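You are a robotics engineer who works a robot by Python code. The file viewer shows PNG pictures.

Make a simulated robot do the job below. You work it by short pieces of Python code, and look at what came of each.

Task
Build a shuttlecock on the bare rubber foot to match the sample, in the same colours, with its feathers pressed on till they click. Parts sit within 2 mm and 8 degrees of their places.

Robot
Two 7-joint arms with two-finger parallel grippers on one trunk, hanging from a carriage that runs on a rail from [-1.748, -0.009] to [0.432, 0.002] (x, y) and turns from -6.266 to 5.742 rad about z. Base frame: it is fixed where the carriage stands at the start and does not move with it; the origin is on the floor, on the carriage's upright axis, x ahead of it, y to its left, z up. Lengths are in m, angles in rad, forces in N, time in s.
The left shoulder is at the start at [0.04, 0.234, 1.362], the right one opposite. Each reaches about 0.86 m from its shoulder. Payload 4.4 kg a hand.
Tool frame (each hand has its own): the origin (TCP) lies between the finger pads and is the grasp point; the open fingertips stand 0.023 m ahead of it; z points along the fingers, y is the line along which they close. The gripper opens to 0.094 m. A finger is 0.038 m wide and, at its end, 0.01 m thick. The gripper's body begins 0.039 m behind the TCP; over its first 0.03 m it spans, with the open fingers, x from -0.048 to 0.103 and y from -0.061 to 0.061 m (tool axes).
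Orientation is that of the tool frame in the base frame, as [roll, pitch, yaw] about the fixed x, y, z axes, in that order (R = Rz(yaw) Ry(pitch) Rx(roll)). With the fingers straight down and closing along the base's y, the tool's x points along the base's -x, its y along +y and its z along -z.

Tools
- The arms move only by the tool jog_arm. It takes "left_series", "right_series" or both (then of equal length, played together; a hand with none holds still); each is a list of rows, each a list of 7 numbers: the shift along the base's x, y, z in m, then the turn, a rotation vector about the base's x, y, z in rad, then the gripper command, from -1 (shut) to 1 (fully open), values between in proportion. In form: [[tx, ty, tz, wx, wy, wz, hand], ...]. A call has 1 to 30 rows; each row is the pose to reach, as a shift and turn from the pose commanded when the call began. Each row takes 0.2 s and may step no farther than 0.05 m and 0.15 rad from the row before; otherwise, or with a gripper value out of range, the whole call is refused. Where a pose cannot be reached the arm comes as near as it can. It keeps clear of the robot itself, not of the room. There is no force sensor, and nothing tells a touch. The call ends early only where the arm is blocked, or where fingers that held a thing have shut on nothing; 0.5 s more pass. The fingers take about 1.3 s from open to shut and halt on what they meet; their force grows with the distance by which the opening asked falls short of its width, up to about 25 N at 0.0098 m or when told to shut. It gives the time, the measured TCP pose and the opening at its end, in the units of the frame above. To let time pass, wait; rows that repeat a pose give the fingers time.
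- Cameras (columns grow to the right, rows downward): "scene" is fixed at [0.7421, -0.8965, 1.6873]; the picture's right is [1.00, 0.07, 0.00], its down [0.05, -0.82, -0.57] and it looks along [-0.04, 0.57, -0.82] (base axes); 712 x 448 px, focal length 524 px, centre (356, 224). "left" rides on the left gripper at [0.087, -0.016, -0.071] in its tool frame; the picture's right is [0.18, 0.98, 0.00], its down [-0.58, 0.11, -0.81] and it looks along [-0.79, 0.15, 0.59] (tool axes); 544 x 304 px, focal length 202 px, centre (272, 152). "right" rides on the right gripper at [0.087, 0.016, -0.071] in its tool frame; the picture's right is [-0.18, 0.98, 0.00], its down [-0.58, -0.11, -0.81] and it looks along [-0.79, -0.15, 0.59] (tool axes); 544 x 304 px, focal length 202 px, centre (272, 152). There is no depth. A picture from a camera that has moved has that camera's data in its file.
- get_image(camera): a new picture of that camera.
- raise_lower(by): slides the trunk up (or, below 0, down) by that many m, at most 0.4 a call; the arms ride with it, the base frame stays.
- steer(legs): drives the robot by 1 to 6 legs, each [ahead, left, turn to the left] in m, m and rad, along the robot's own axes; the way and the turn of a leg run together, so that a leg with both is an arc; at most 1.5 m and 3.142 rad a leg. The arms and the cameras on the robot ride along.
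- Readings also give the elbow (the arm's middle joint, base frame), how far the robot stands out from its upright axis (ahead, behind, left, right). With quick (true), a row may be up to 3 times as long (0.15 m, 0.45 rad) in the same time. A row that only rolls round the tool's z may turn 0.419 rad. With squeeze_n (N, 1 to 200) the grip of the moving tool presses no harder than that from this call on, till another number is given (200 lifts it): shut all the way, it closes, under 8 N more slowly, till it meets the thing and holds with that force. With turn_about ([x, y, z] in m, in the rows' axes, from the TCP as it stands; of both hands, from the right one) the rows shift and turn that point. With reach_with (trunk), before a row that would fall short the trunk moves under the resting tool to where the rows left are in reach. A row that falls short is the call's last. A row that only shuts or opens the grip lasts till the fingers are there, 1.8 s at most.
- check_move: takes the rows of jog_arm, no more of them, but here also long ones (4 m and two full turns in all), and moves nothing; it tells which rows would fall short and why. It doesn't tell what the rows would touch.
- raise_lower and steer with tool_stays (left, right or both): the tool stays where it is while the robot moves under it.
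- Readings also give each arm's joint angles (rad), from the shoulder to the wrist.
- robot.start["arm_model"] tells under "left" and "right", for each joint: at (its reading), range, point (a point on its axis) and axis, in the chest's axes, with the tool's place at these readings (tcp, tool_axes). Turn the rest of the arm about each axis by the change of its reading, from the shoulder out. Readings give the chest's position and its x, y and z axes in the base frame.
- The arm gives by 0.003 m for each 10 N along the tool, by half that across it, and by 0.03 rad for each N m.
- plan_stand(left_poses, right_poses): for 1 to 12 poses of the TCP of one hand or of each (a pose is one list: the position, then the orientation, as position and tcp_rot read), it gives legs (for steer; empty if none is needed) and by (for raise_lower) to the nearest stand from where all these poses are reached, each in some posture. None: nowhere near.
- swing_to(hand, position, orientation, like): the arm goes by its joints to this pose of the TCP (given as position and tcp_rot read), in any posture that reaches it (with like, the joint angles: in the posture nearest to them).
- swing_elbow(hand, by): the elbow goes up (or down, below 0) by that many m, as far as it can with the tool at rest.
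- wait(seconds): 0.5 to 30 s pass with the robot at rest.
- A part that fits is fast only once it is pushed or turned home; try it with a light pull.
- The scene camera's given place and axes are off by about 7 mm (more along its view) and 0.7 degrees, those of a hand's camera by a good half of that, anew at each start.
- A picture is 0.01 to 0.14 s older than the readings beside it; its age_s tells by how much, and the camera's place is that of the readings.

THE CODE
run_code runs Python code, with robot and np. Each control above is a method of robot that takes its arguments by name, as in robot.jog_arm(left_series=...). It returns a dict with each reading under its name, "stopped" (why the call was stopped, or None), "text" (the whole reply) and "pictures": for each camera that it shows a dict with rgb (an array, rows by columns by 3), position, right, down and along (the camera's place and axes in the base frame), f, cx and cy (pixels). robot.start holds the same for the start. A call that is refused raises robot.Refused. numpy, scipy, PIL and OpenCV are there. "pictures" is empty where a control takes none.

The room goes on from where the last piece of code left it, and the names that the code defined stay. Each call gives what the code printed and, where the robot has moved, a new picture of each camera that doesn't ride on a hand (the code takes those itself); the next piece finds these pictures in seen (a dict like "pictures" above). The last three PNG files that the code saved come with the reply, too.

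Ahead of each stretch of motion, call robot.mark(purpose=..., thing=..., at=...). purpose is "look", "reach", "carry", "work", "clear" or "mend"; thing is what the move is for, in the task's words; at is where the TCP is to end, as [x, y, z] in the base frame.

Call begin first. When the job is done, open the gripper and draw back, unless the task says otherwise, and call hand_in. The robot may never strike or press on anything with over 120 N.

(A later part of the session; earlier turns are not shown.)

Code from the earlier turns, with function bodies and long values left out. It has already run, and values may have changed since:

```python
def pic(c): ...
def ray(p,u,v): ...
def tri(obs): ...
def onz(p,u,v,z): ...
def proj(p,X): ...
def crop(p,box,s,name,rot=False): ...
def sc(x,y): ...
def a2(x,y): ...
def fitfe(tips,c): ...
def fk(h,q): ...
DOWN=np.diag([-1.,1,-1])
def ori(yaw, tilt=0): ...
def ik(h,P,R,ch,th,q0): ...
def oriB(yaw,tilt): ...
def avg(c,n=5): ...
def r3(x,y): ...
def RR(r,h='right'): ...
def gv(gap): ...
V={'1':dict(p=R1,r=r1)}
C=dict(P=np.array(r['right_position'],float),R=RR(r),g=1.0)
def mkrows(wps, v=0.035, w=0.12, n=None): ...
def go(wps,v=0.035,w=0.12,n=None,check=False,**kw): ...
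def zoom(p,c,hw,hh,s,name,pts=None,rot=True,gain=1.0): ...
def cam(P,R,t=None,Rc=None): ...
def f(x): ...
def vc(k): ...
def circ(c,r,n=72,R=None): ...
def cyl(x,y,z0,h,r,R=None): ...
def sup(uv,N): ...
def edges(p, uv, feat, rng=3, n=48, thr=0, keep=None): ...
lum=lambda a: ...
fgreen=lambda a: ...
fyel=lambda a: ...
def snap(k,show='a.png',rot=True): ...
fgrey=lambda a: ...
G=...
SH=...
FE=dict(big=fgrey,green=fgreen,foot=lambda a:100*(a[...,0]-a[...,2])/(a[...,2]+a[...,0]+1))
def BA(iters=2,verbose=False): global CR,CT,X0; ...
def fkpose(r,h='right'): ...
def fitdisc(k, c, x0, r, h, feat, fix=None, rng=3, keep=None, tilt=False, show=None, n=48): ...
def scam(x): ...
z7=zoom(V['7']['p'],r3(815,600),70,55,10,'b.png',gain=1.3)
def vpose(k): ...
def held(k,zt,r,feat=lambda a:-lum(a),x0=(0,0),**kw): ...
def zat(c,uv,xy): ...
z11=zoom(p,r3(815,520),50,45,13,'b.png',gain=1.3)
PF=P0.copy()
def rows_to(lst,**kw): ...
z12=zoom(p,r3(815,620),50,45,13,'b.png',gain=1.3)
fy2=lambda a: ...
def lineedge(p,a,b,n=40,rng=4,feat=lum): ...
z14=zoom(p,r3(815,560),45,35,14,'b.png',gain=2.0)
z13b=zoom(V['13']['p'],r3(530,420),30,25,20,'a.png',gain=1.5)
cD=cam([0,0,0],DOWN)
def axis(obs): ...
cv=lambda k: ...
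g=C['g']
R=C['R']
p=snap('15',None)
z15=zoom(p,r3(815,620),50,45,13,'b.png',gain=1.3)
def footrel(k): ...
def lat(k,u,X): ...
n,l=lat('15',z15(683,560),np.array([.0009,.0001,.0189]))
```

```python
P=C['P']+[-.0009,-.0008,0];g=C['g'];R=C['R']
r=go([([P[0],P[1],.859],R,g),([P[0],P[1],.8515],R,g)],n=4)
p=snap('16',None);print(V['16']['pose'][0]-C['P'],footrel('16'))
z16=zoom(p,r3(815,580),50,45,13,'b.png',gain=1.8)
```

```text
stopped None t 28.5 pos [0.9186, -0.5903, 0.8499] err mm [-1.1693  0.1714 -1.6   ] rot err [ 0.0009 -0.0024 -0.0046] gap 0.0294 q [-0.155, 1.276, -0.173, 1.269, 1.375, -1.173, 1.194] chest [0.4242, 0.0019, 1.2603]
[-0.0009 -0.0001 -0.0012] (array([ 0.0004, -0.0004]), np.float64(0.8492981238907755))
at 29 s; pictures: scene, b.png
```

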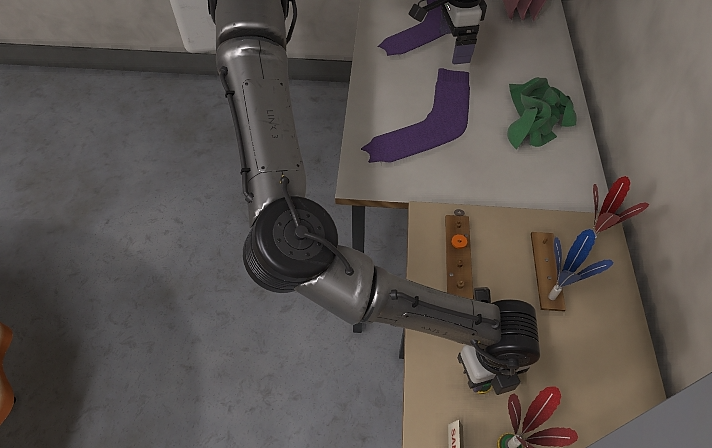

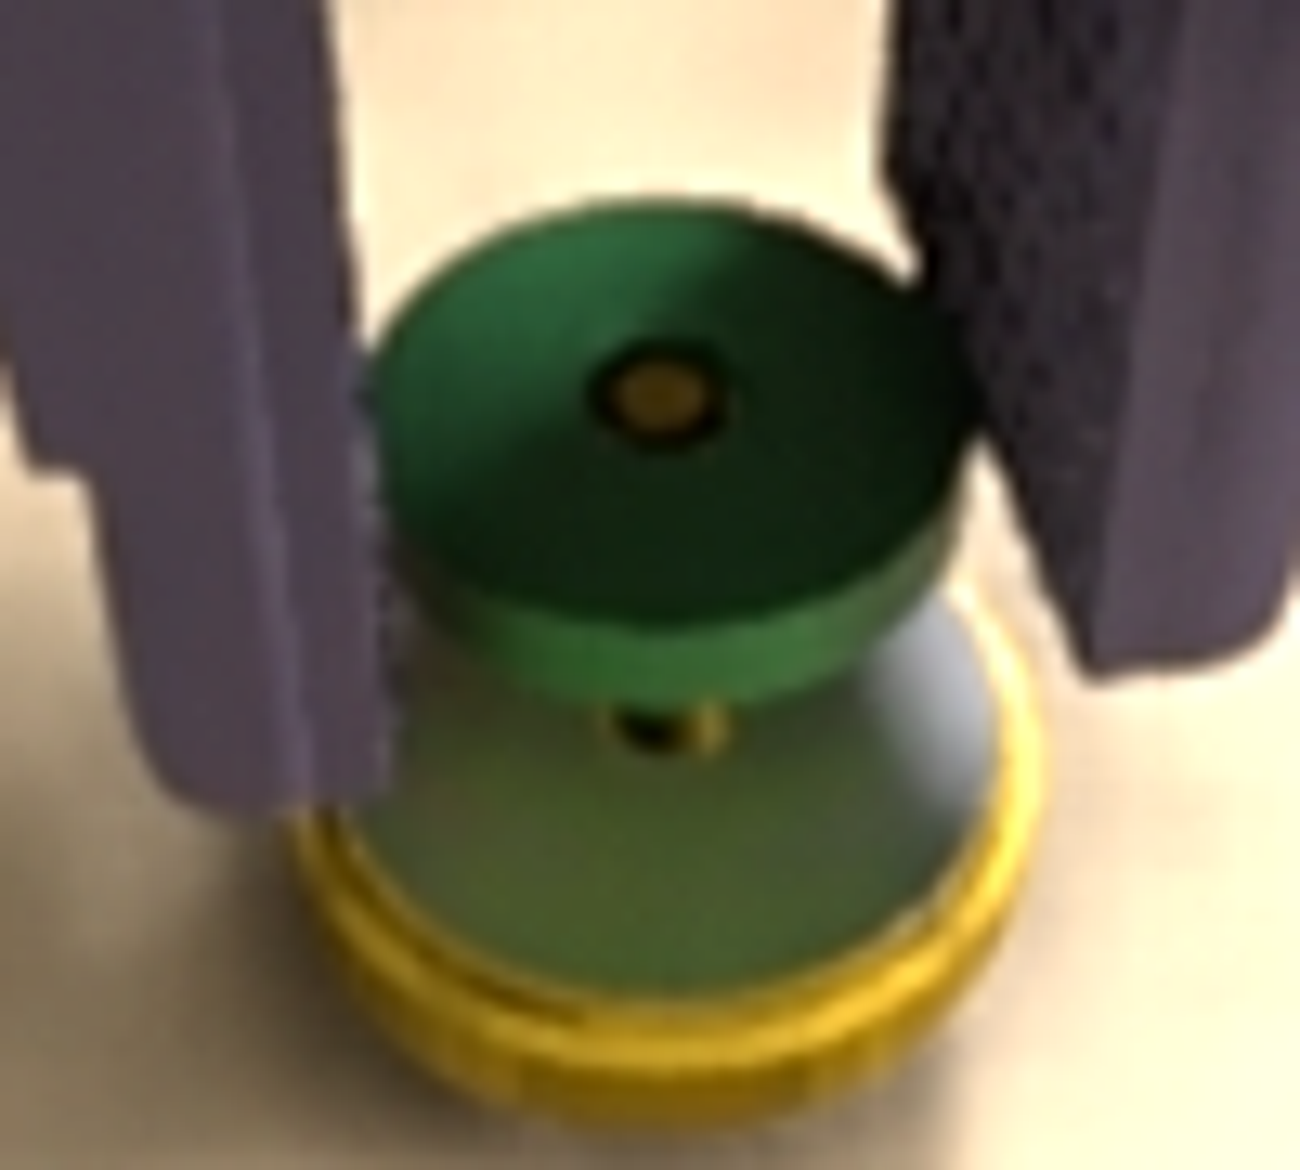

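```python
P=C['P'].copy();P[2]=.8342;P[1]+=.0002;R=C['R']
r=go([(P,R,C['g'])],n=4)
p=snap('17',None);print(V['17']['pose'][0]-C['P'])
z17=zoom(p,r3(815,520),50,45,11,'a.png',gain=1.6)
robot.mark(purpose='clear',thing='green disc',at=[P[0],P[1],.865])
g=gv(.042)
r=rows_to([(P,R,g)]+[(P+[0,0,z],R,g) for z in(.005,.015,.026,.031)])
p=snap('18',None);print(V['18']['pose'][0]-C['P'],footrel('18'))
z18=zoom(p,r3(815,620),50,45,13,'b.png',gain=1.3)
PF=P.copy()
for k in '12':print(fitdisc(k,vc(k),[.902,-.232,.803],.011,0,fgrey,'z',rng=3,tilt=True))
```

```text
stopped None t 29.6 pos [0.9192, -0.5907, 0.833] err mm [-0.5693 -0.4286 -1.2   ] rot err [ 0.0028 -0.0017 -0.0056] gap 0.0294 q [-0.113, 1.234, -0.201, 1.229, 1.342, -1.169, 1.173] chest [0.4241, 0.0019, 1.2602]
[-0.001  -0.0006 -0.0021]
stopped None t 31.6 pos [0.9191, -0.5905, 0.8651] err mm [-0.6693 -0.2286 -0.1   ] rot err [ 0.0009 -0.0024 -0.0046] gap 0.0424
[-0.001  -0.0012 -0.0006] (array([ 0.0009, -0.0003]), np.float64(0.864619831191636))
(array([ 0.8955, -0.2391,  0.803 ,  0.0104, -0.3356,  0.0125]), 0.19, 48)
(array([ 0.8946, -0.2381,  0.803 ,  0.0102, -0.3303, -0.0118]), 0.2, 48)
at 32 s; pictures: scene, a.png, b.png
```

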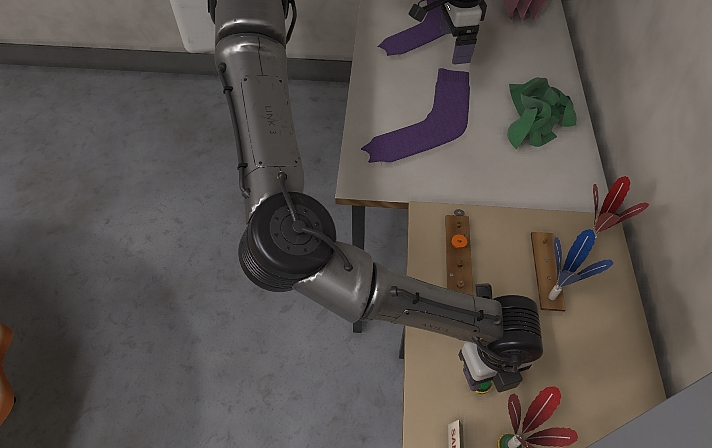

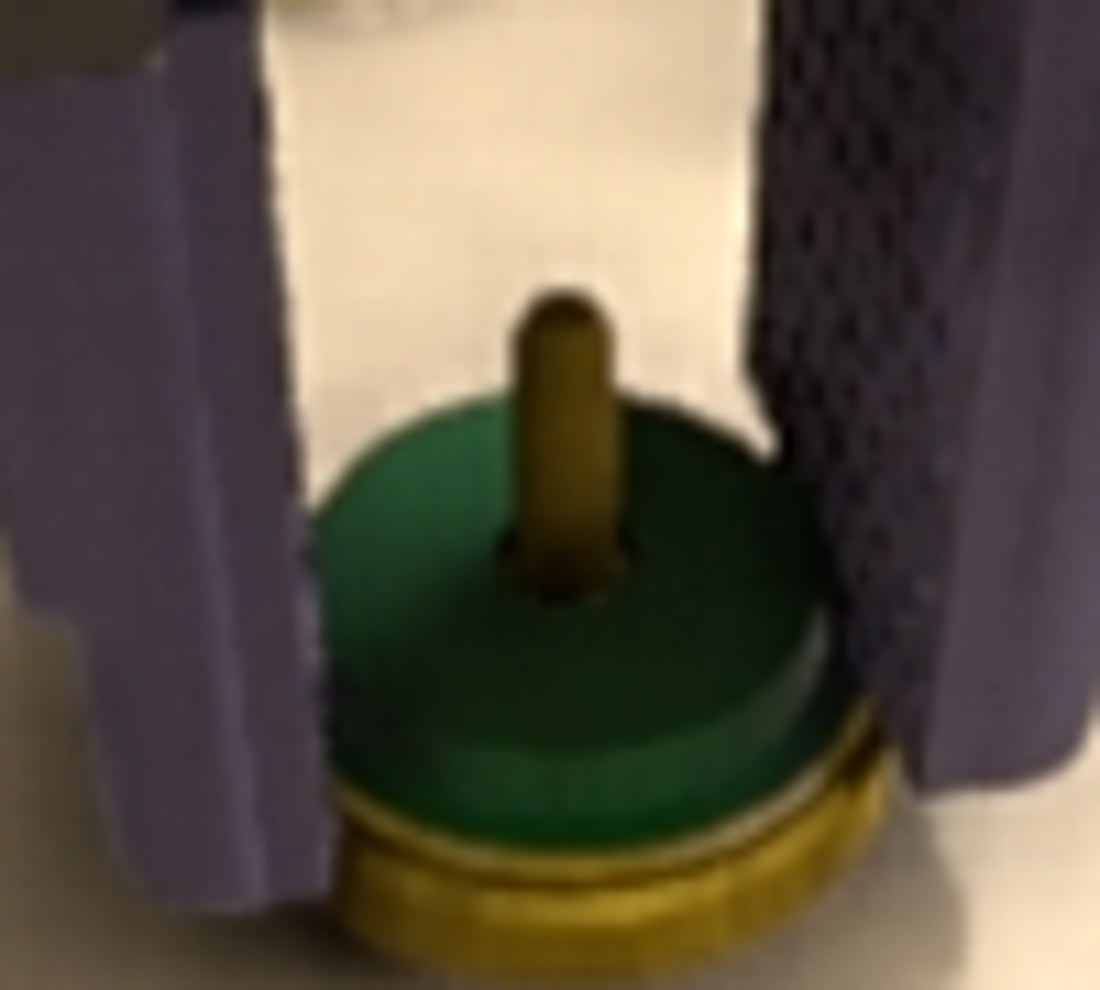

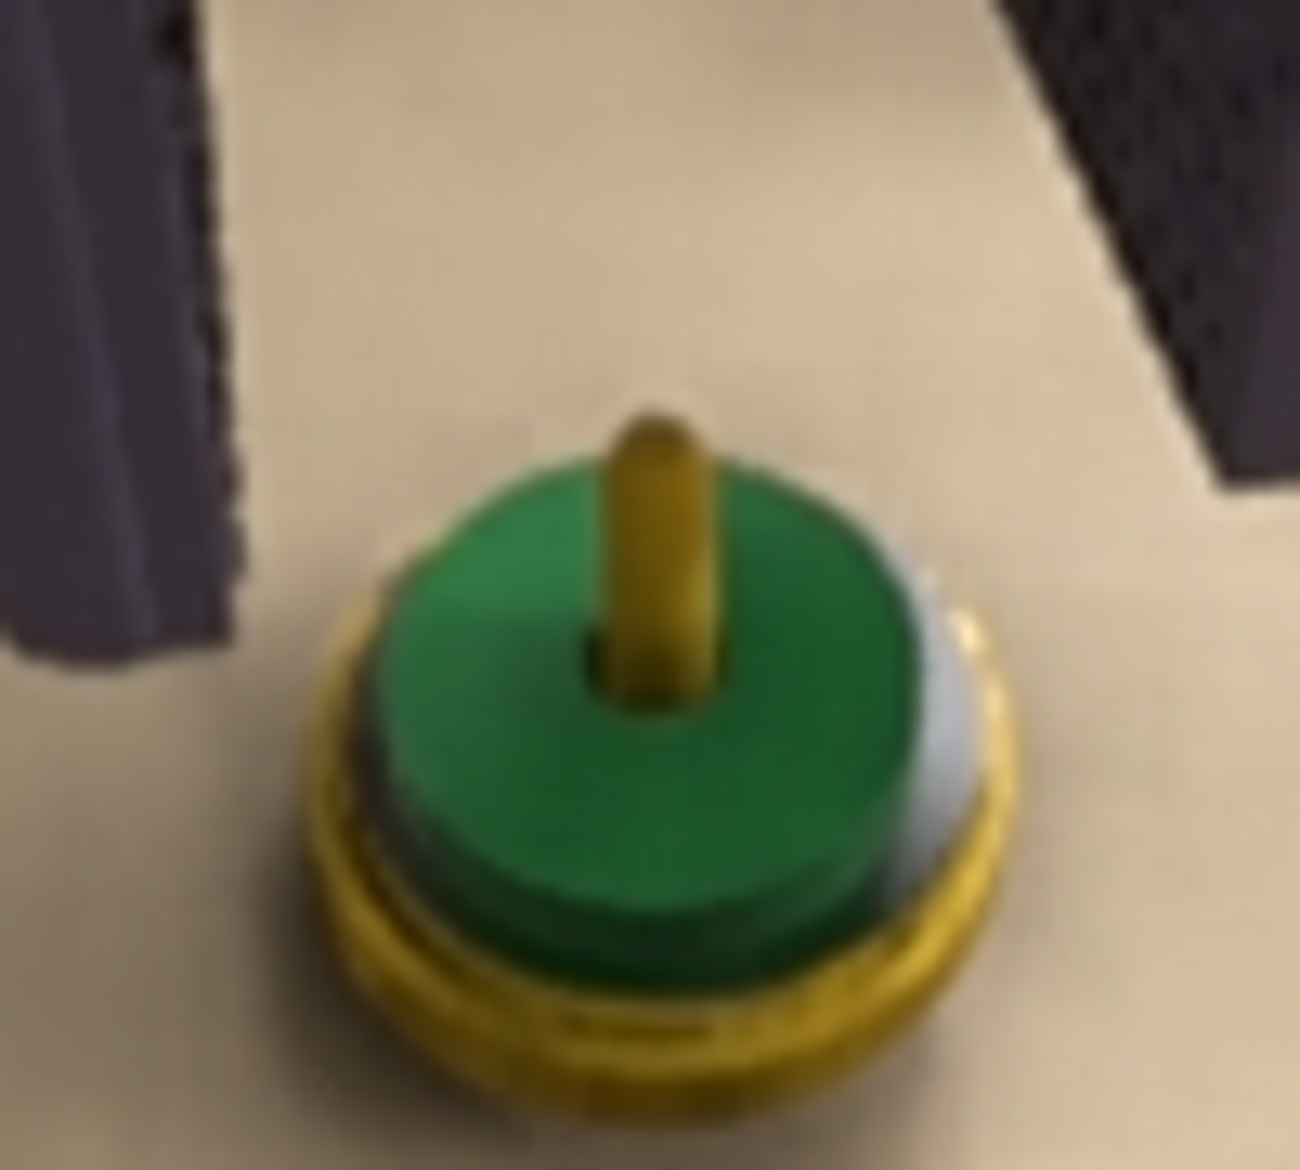

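```python
Rs=ori(-np.pi/2,.33);cw=np.array([.895,-.2385,.8045])
Ph=cw-Rs@np.array([.009,0,.0214+.022])
robot.mark(purpose='reach',thing='small washer',at=(cw-Rs@np.array([.009,0,.0214])).tolist())
g=gv(.036)
r=go([([.912,-.50,.879],ori(-1.3,.07),gv(.04)),([.897,-.29,.879],ori(-1.54,.29),g),(Ph,Rs,g)],v=.036)
p=snap('19');print(V['19']['pose'][0]-C['P'])
z19=zoom(p,r3(815,620),50,45,13,'b.png',gain=1.3)
```

```text
stopped None t 34.7 pos [0.8934, -0.2336, 0.8482] err mm [-1.6    -0.6491 -0.2746] rot err [0.001  0.0015 0.0017] gap 0.0364 q [0.279, 0.773, -0.621, 1.915, 0.583, -1.906, 2.457] chest [0.4241, 0.0018, 1.2602]
[-0.0016 -0.0009 -0.0014]
at 35 s; pictures: scene, a.png, b.png
```

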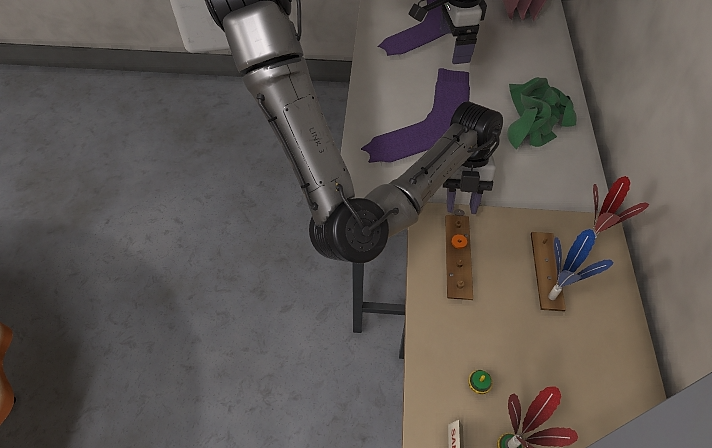

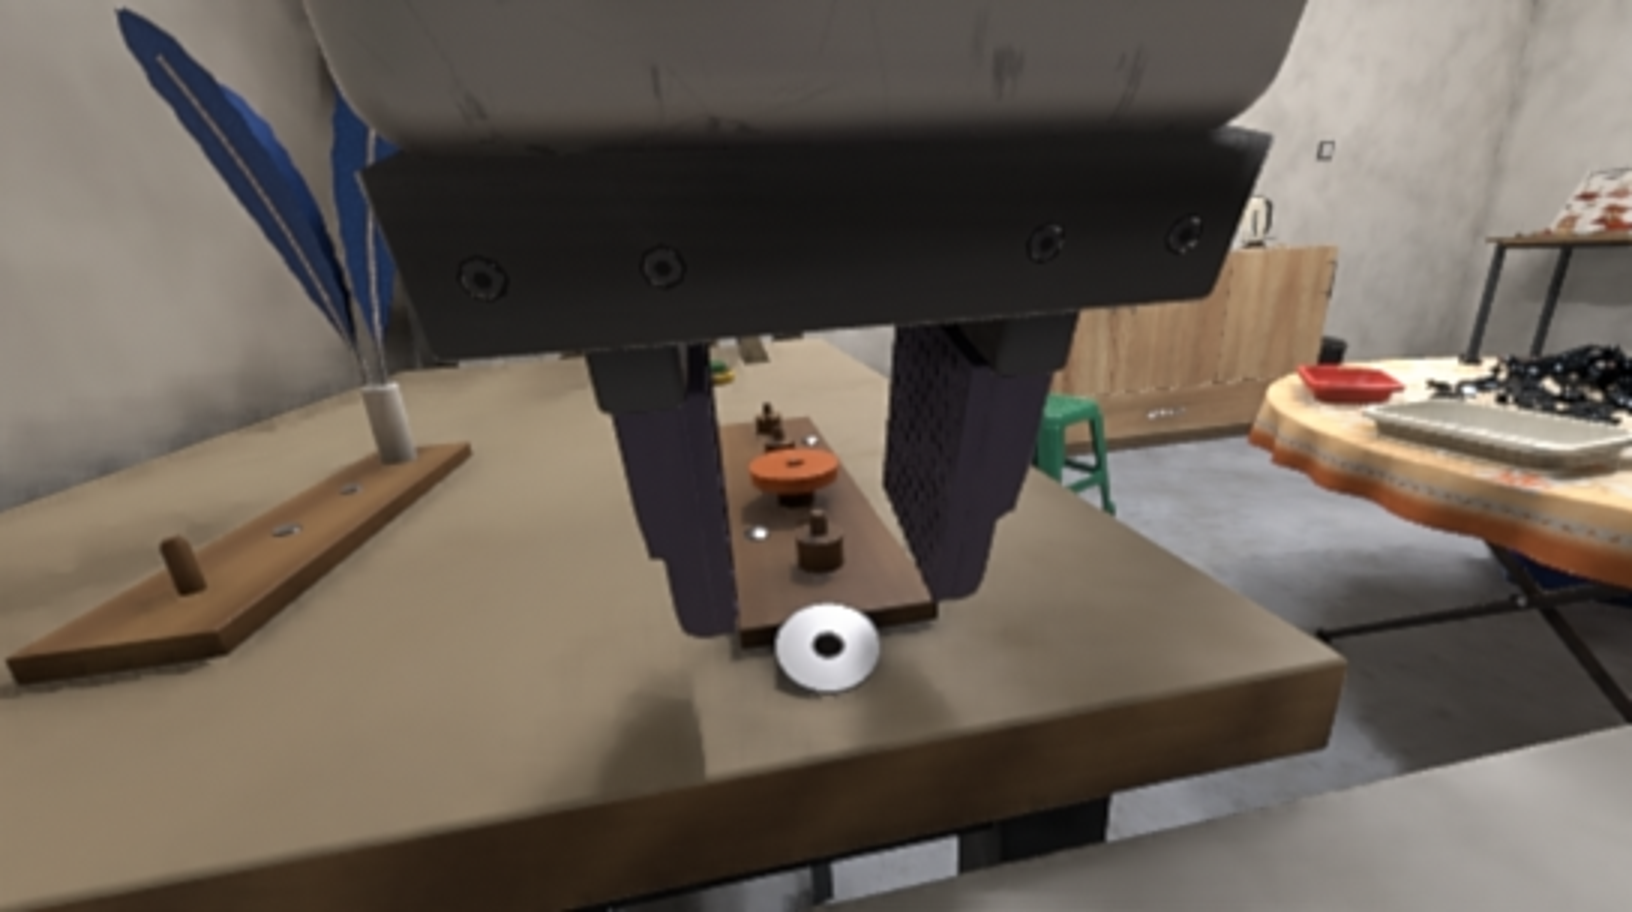

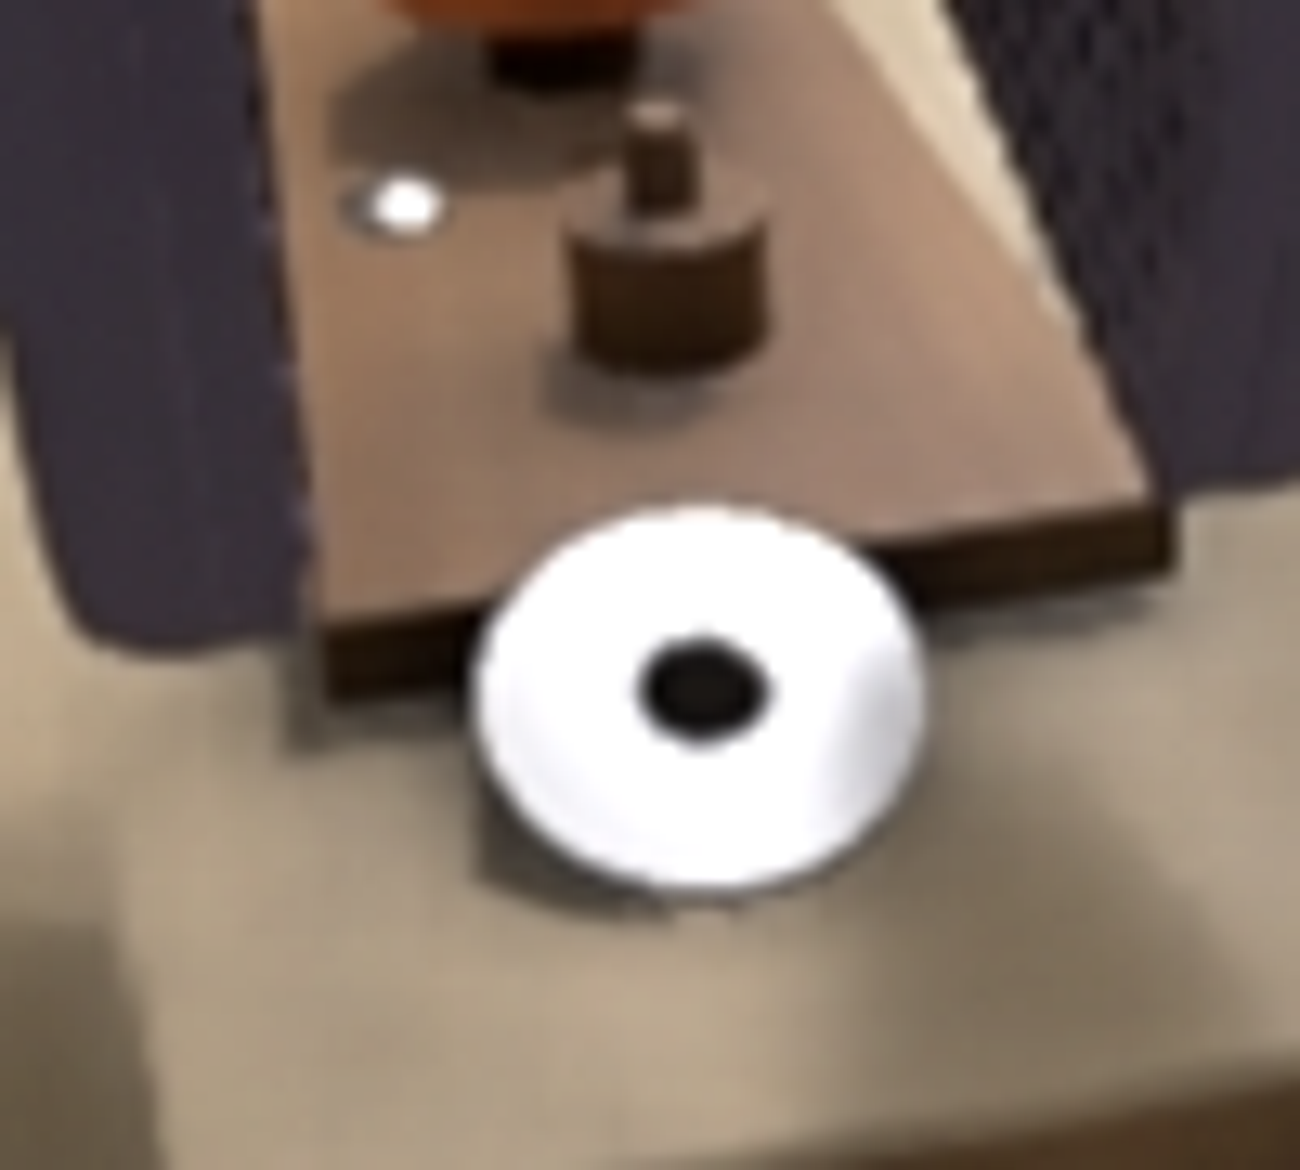

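```python
c=cv('19')
for z in(.804,.805,.806):print(fitdisc('19',c,onz(c,*z19(703,690),z),.011,0,lambda a:a[...,2],'z',rng=5,tilt=True))
a=onz(c,*z19(326,703),.8);b=onz(c,*z19(1178,570),.8);print('rack bottom',a,b)
print('rack top',zat(c,z19(324,626),a[:2]),zat(c,z19(1172,497),b[:2]))
print('low edge',onz(c,*z19(705,912),.8))
print(tri([(c,*z19(703,688)),(vc('2'),*r3(741,590)),(vc('1'),*r3(754,694))]))
print('rack corner',tri([(c,*z19(1172,497)),(vc('2'),*r3(752,635))]),tri([(c,*z19(324,626)),(vc('2'),*r3(761,565))]))
print('peg',onz(c,*z19(668,375),.806),zat(c,z19(655,112),[.891,-.271]))
print('table edge',onz(c,*r3(1345,660),.8),onz(c,*r3(0,880),.8))
print('rack2',onz(c,*r3(18,684),.8),onz(c,*r3(225,653),.8),'peg2',zat(c,r3(173,537),[1.061,-.301]))
print('blue tube',onz(c,*r3(398,458),.806),zat(c,r3(380,388),[1.063,-.422]),zat(c,r3(362,390),[1.063,-.422]),zat(c,r3(399,386),[1.063,-.422]))
```

```text
(array([ 0.8934, -0.238 ,  0.804 ,  0.0111, -0.309 ,  0.0212]), 0.12, 48)
(array([ 0.8936, -0.2366,  0.805 ,  0.011 , -0.3094,  0.0194]), 0.12, 48)
(array([ 0.8938, -0.2352,  0.806 ,  0.0109, -0.3084,  0.02  ]), 0.12, 48)
rack bottom [ 0.9118 -0.2473  0.8   ] [ 0.8648 -0.2474  0.8   ]
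rack top [ 0.9115 -0.2473  0.8046] [ 0.8651 -0.2475  0.8046]
low edge [ 0.8956 -0.2266  0.8   ]
(array([ 0.8938, -0.2373,  0.8047]), [np.float64(0.00043454718830603556), np.float64(0.0003619776052976825), np.float64(0.0007621301423730906)])
rack corner (array([ 0.8652, -0.2472,  0.8047]), [np.float64(9.564460378539054e-05), np.float64(9.564460378540575e-05)]) (array([ 0.9114, -0.2454,  0.8058]), [np.float64(0.00010043666487916434), np.float64(0.00010043666487916535)])
peg [ 0.8897 -0.2661  0.806 ] [ 0.8888 -0.2707  0.8211]
table edge [ 0.7921 -0.2118  0.8   ] [ 1.0268 -0.2172  0.8   ]
rack2 [ 1.0783 -0.2769  0.8   ] [ 1.0363 -0.278   0.8   ] peg2 [ 1.0582 -0.3033  0.8227]
blue tube [ 1.0627 -0.4311  0.806 ] [ 1.0586 -0.4242  0.8405] [ 1.0644 -0.4213  0.8407] [ 1.0521 -0.4271  0.8403]
at 35 s; pictures: none, as the robot has not moved
```

```python
cw=np.array([.8937,-.2370,.8048])
Pt=cw-Rs@np.array([.0095,0,.0214-.0012])
P=C['P']+Pt-V['19']['pose'][0]
robot.mark(purpose='reach',thing='small washer',at=P.tolist())
r=go([(P,Rs,gv(.031))],n=4)
p=snap('20',None);print(V['20']['pose'][0]-C['P'],V['20']['pose'][0])
z20=zoom(p,r3(815,570),50,45,13,'b.png',gain=1.2)
c=cv('20');x=fitdisc('20',c,cw,.011,0,lambda a:a[...,2],None,rng=5,tilt=True);print(x)
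ps=V['20']['pose'];print(ps[1].T@(x[0][:3]-ps[0]))
```

```text
stopped None t 36.2 pos [0.894, -0.2402, 0.8275] err mm [-1.2975 -1.6528 -0.91  ] rot err [0.001  0.0015 0.0017] gap 0.0298 q [0.26, 0.768, -0.628, 1.871, 0.56, -1.855, 2.442] chest [0.4242, 0.0018, 1.2601]
[-0.0013 -0.0015 -0.0011] [ 0.894  -0.2401  0.8273]
(array([ 0.8935, -0.2369,  0.804 ,  0.011 , -0.3202,  0.0087]), 0.14, 48)
[ 0.0105 -0.0005  0.0211]
at 36 s; pictures: scene, b.png
```

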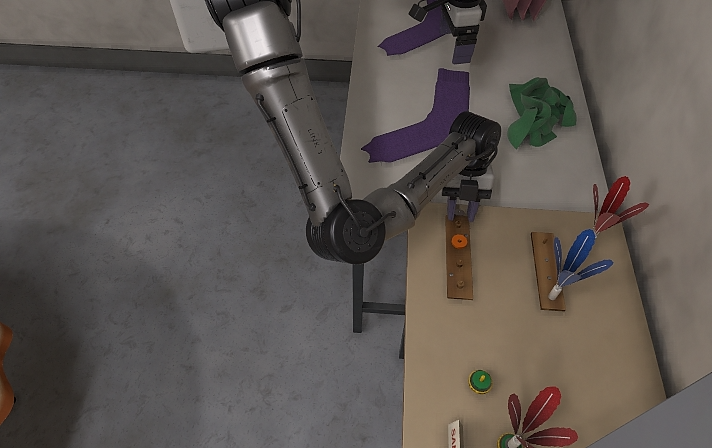

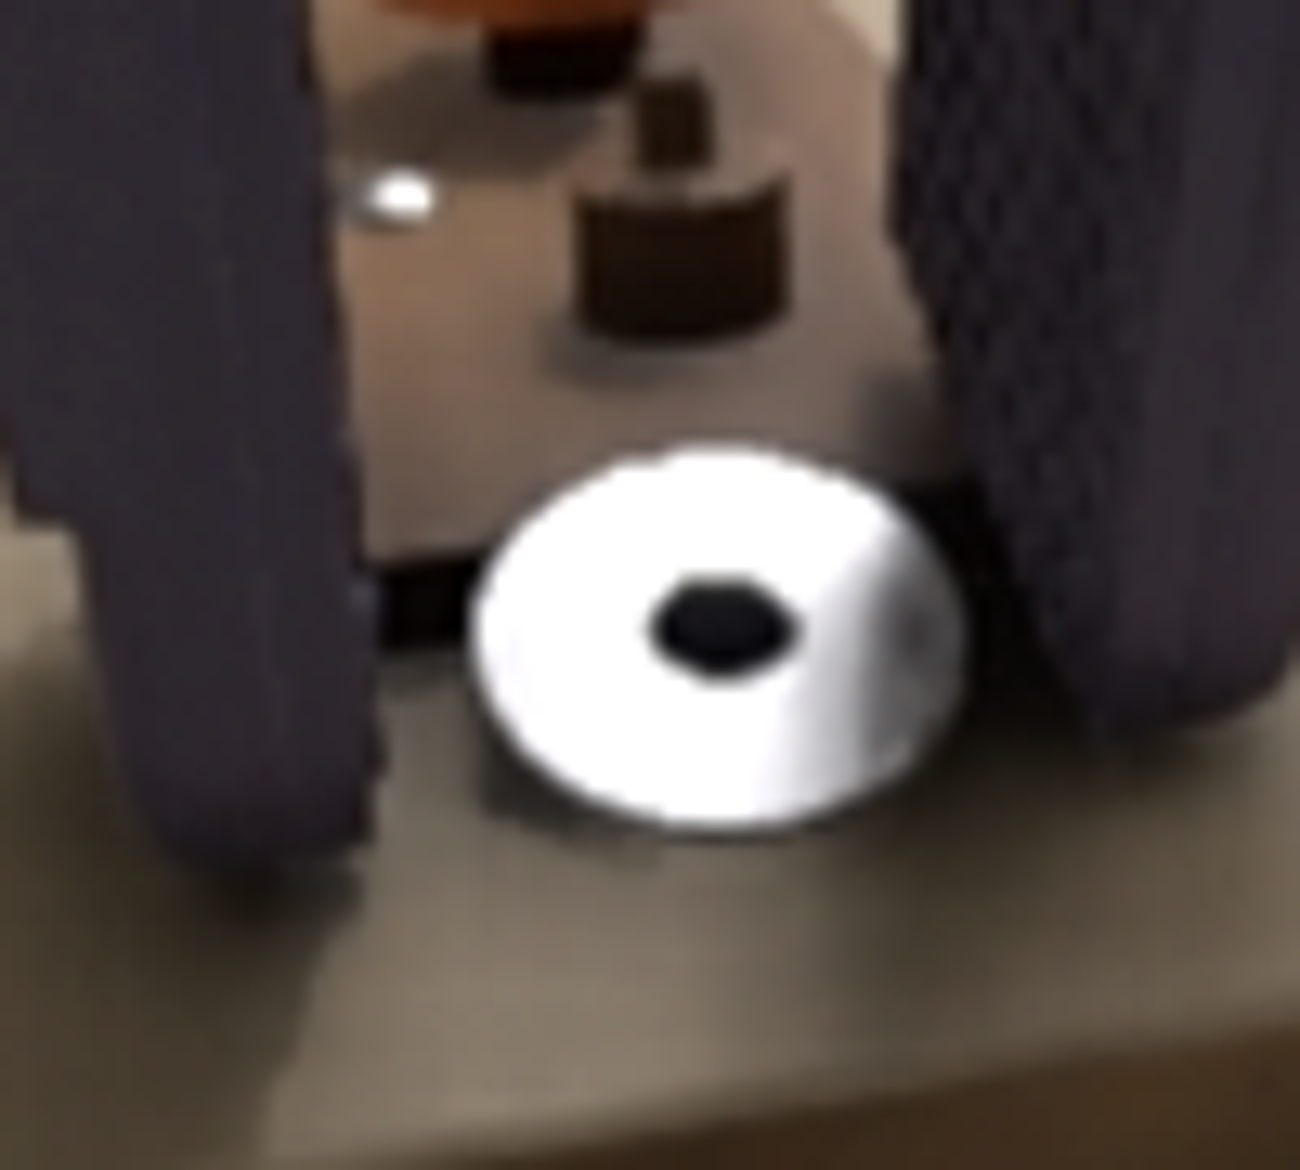

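```python
P=C['P']+[-.0004,0,-.0005]
r=rows_to([(P,Rs,gv(.024)),(P,Rs,gv(.0125))],squeeze_n=12)
p=snap('21',None);print(V['21']['pose'][0]-C['P'],V['21']['pose'][0])
z21=zoom(p,r3(815,570),50,45,13,'b.png',gain=1.2)
c=cv('21');x=fitdisc('21',c,cw,.011,0,lambda a:a[...,2],None,rng=5,tilt=True);print(x)
ps=V['21']['pose'];print(ps[1].T@(x[0][:3]-ps[0]))
```

```text
stopped None t 37.6 pos [0.8938, -0.2399, 0.8273] err mm [-1.0975 -1.3528 -0.61  ] rot err [ 0.002  -0.0015  0.0037] gap 0.021
[-0.0012 -0.0013 -0.0008] [ 0.8937 -0.2398  0.8271]
(array([ 0.8936, -0.2389,  0.8027,  0.011 , -0.3508, -0.0001]), 0.41, 48)
[ 0.0087 -0.0002  0.0228]
at 38 s; pictures: scene, b.png
```

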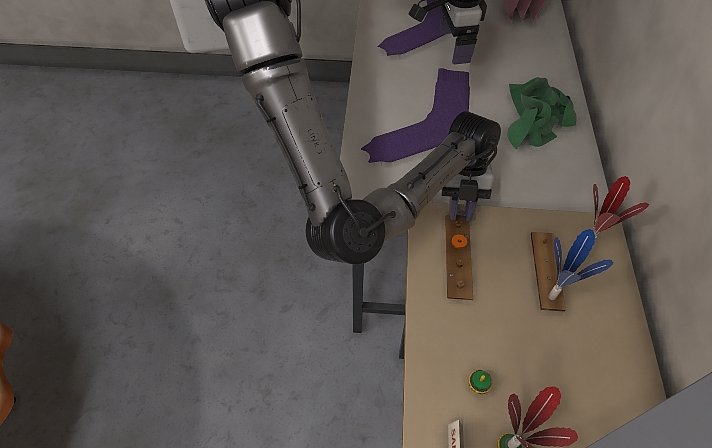

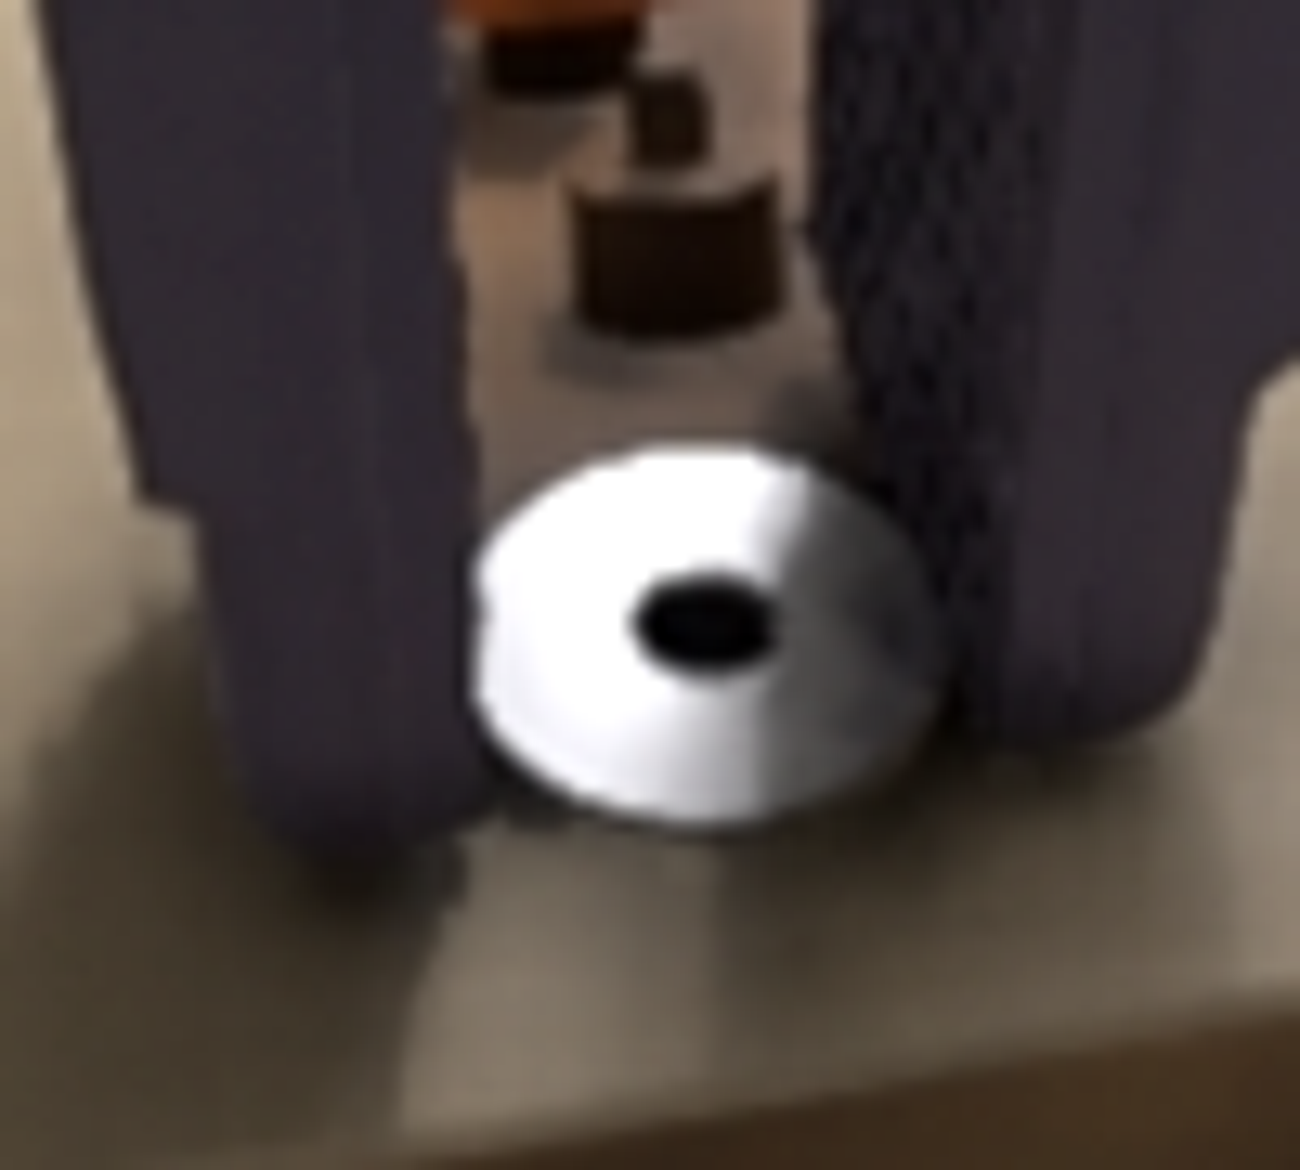

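```python
S21=avg('scene');R=ori(-1.2);g=C['g']
Pn=PF+R@np.array([.0009-.0102,.0001,0]);Pn[2]=.866
robot.mark(purpose='carry',thing='small washer onto the rubber foot',at=[Pn[0],Pn[1],.839])
r=go([(C['P']+Rs@np.array([0,0,-.02]),Rs,g),([.897,-.28,.877],ori(-1.54,.27),g),([.912,-.50,.879],ori(-1.25,.02),g),(Pn,R,g)],v=.03)
p=snap('22');print(V['22']['pose'][0]-C['P'],footrel('22'))
z22=zoom(p,r3(815,640),50,45,13,'b.png',gain=1.3)
```

```text
stopped None t 41.4 pos [0.923, -0.6004, 0.8655] err mm [-0.2324 -1.4969 -0.5   ] rot err [-0.0013 -0.0022 -0.0026] gap 0.0209 q [-0.159, 1.297, -0.154, 1.255, 1.398, -1.19, 1.168] chest [0.4242, 0.0018, 1.2608]
[-0.0007 -0.0018 -0.001 ] (array([-0.0035,  0.0073]), np.float64(0.8655140247418693))
at 41 s; pictures: scene, a.png, b.png
```

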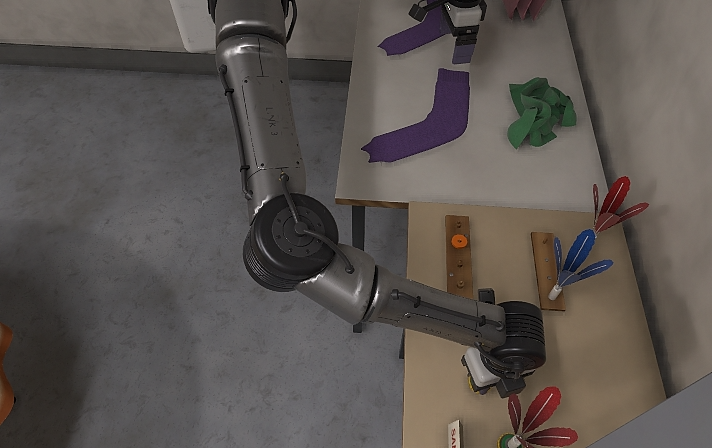

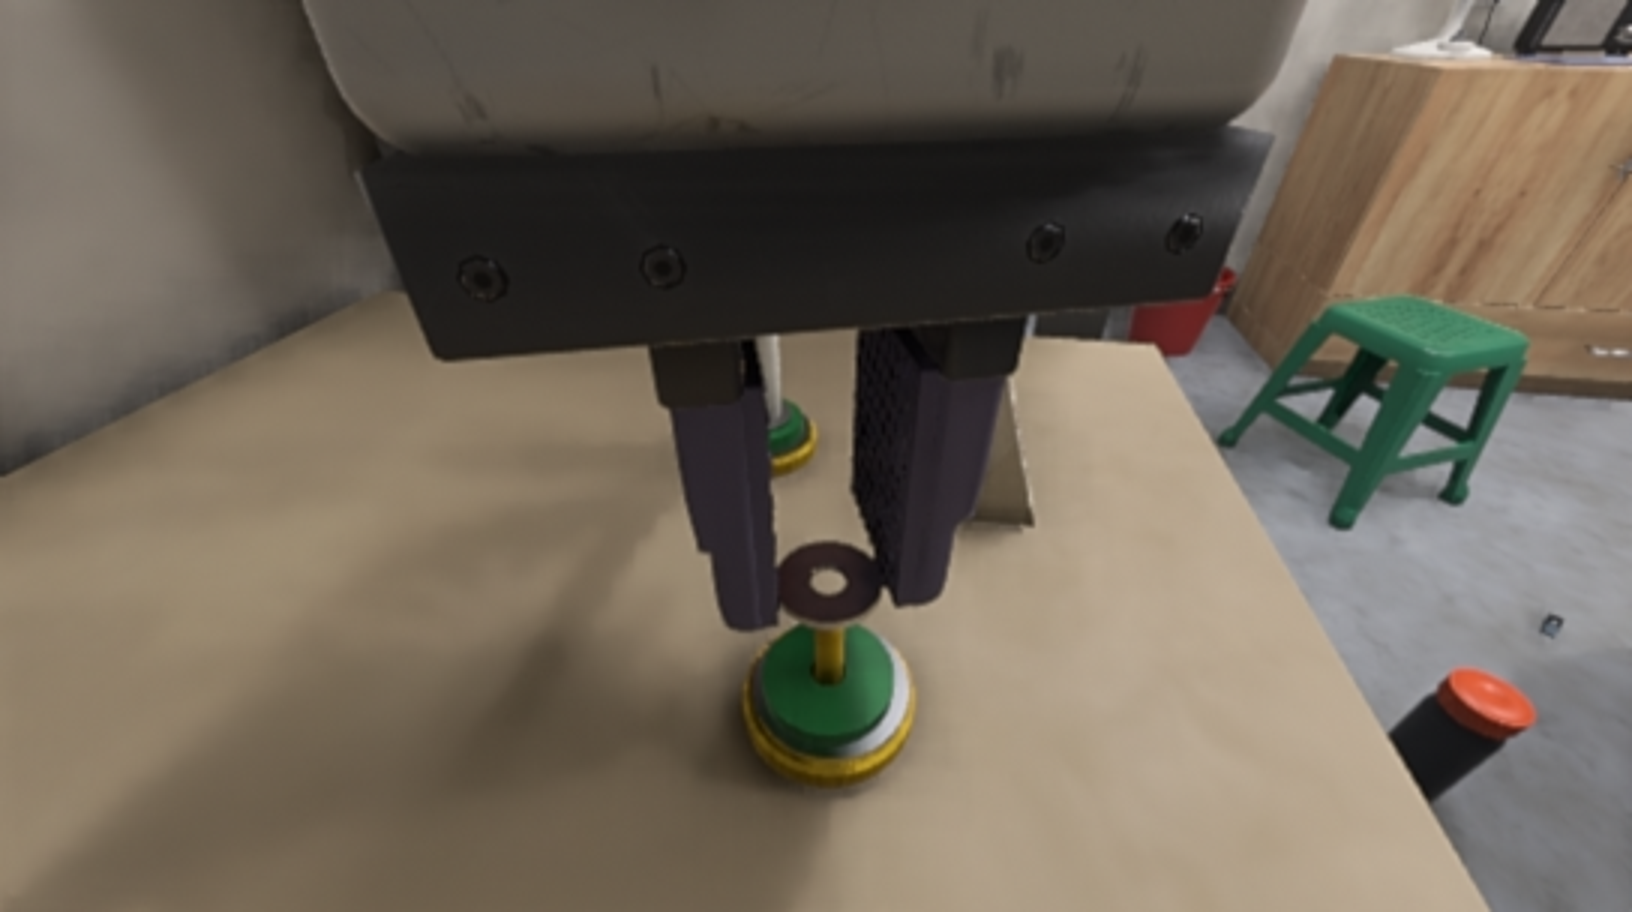

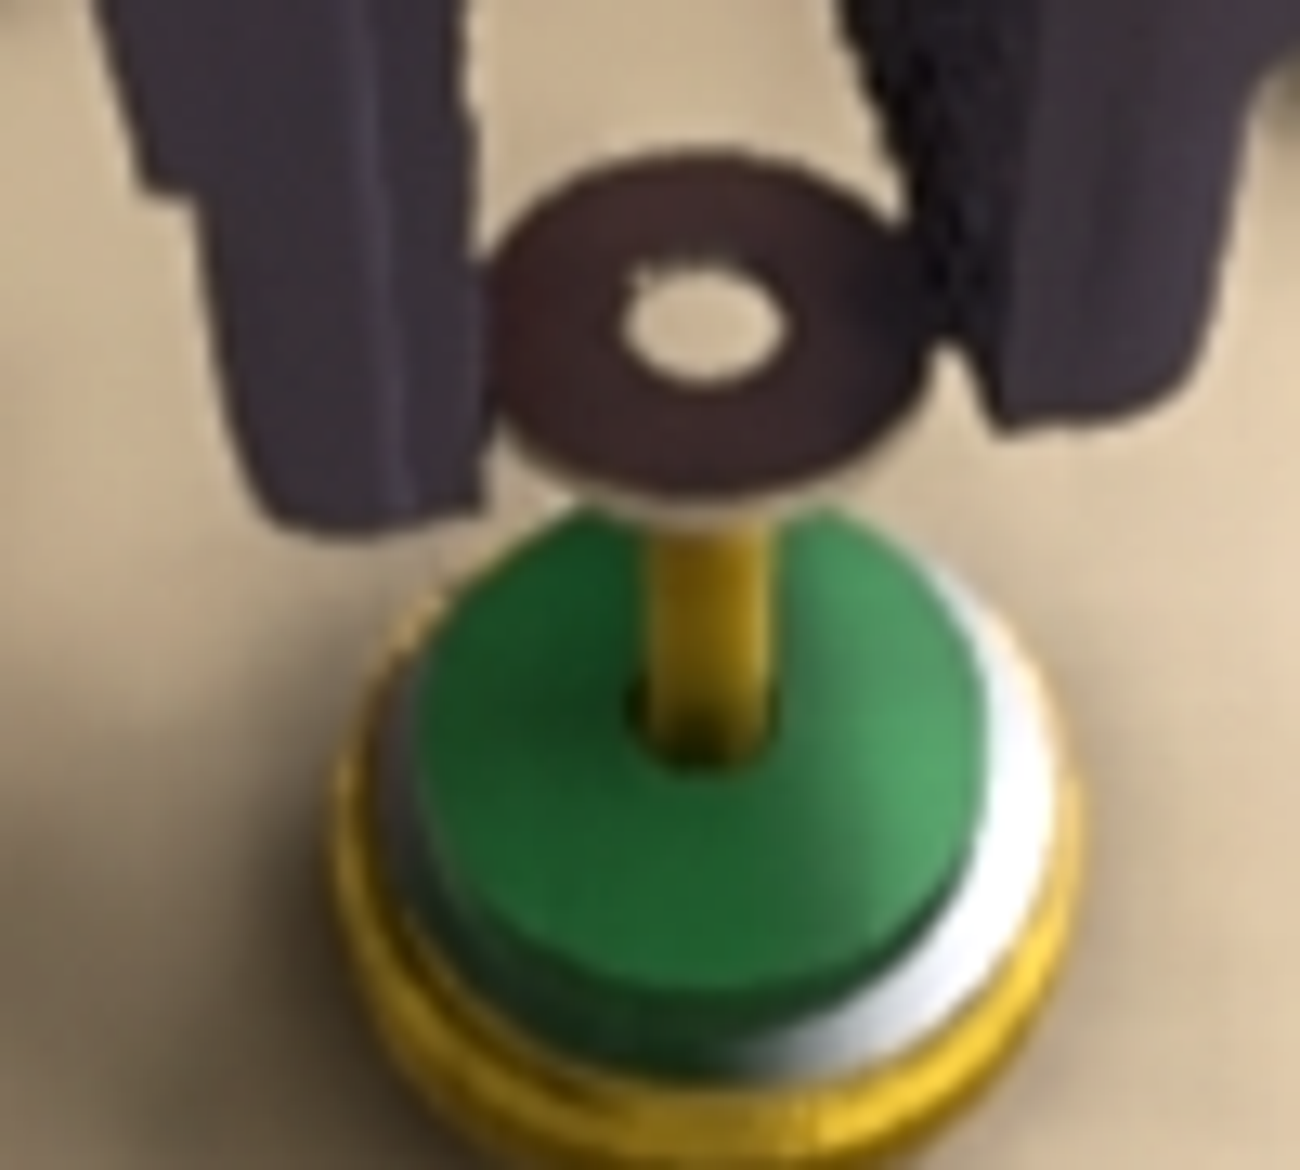

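```python
hs=held('22',.0214,.011,x0=(.0102,0),keep=lambda q,n:abs(n[0])<.7,tilt=True);print(hs)
hs=held('22',.0214,.011,x0=(.0102,0),keep=lambda q,n:abs(n[0])<.7);print(hs)
print(lat('22',z22(711,580),hs[0]),lat('22',z22(704,320),hs[0]))
def footrel(k,kp=lambda q,n:n[1]<-.3 and n[0]<.5):
    P,R=V[k]['pose'];P=P.copy()
    for it in range(3):
        c=cam(P,R)
        a=fitdisc(k,c,[.9205,-.591,.8005],.0205,.0045,FE['foot'],'zr',keep=lambda q,n:n[1]<-.3)[0][:2]
        b=fitdisc(k,c,[.961,-.693,.8005],.0205,.0045,FE['foot'],'zr',rng=4,keep=kp)[0][:2]
        P[2]+=(.1088/np.linalg.norm(a-b)-1)*(c['position'][2]-.8005)
    return a-P[:2],P[2]
kp=lambda q,n:n[1]<0.2 and n[0]<-.15
for k in('16','18','22'):print(k,footrel(k,kp),V[k]['pose'][0][2])
print(footrel('22',kp)[0]-(V['22']['pose'][1]@hs[0])[:2])
for k in('18','22'):
    x=fitdisc(k,cv(k),[.9195,-.591,.8135],.0149,0,FE['gtop'],'z',rng=4,keep=lambda q,n:n[1]<.8);print(k,x,x[0][:2]-V[k]['pose'][0][:2])
```

```text
(array([0.0101, 0.0005, 0.0214]), array([ 0.0109, -0.0202,  0.0467]), 0.29, 31)
(array([0.0101, 0.0003, 0.0214]), array([0.0105, 0.    , 0.    ]), 0.41, 30)
(array([0.9892, 0.1464]), np.float64(-0.0006561242288443068)) (array([0.9882, 0.153 ]), np.float64(-0.00011440665087265123))
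16 (array([ 0.0006, -0.0012]), np.float64(0.8508554792983165)) 0.8503397162267557
18 (array([ 0.001 , -0.0004]), np.float64(0.8647562553393108)) 0.8645907562082529
22 (array([-0.0035,  0.0076]), np.float64(0.8649004828948624)) 0.8649562144419638
[-0.0001 -0.0019]
18 (array([ 0.9192, -0.5896,  0.8135,  0.0146,  0.    ,  0.    ]), 0.53, 37) [0.0004 0.0019]
22 (array([ 0.9187, -0.591 ,  0.8135,  0.0148,  0.    ,  0.    ]), 0.43, 37) [-0.0038  0.0097]
at 41 s; pictures: none, as the robot has not moved
```

```python
P=C['P']+[-.0006,-.0001,0];g=C['g'];R=C['R']
r=go([([P[0],P[1],.859],R,g),([P[0],P[1],.8512],R,g)],n=5)
p=snap('23',None);print(V['23']['pose'][0]-C['P'],footrel('23',kp))
z23=zoom(p,r3(815,620),50,45,13,'b.png',gain=1.6)
```

```text
stopped None t 42.8 pos [0.9215, -0.6003, 0.8501] err mm [-1.1324 -1.2969 -1.1   ] rot err [-0.0032 -0.0029 -0.0026] gap 0.0209 q [-0.127, 1.264, -0.176, 1.227, 1.37, -1.185, 1.154] chest [0.4241, 0.0019, 1.2608]
[-0.0015 -0.0012 -0.0013] (array([-0.0025,  0.0075]), np.float64(0.8500538091054869))
at 43 s; pictures: scene, b.png
```

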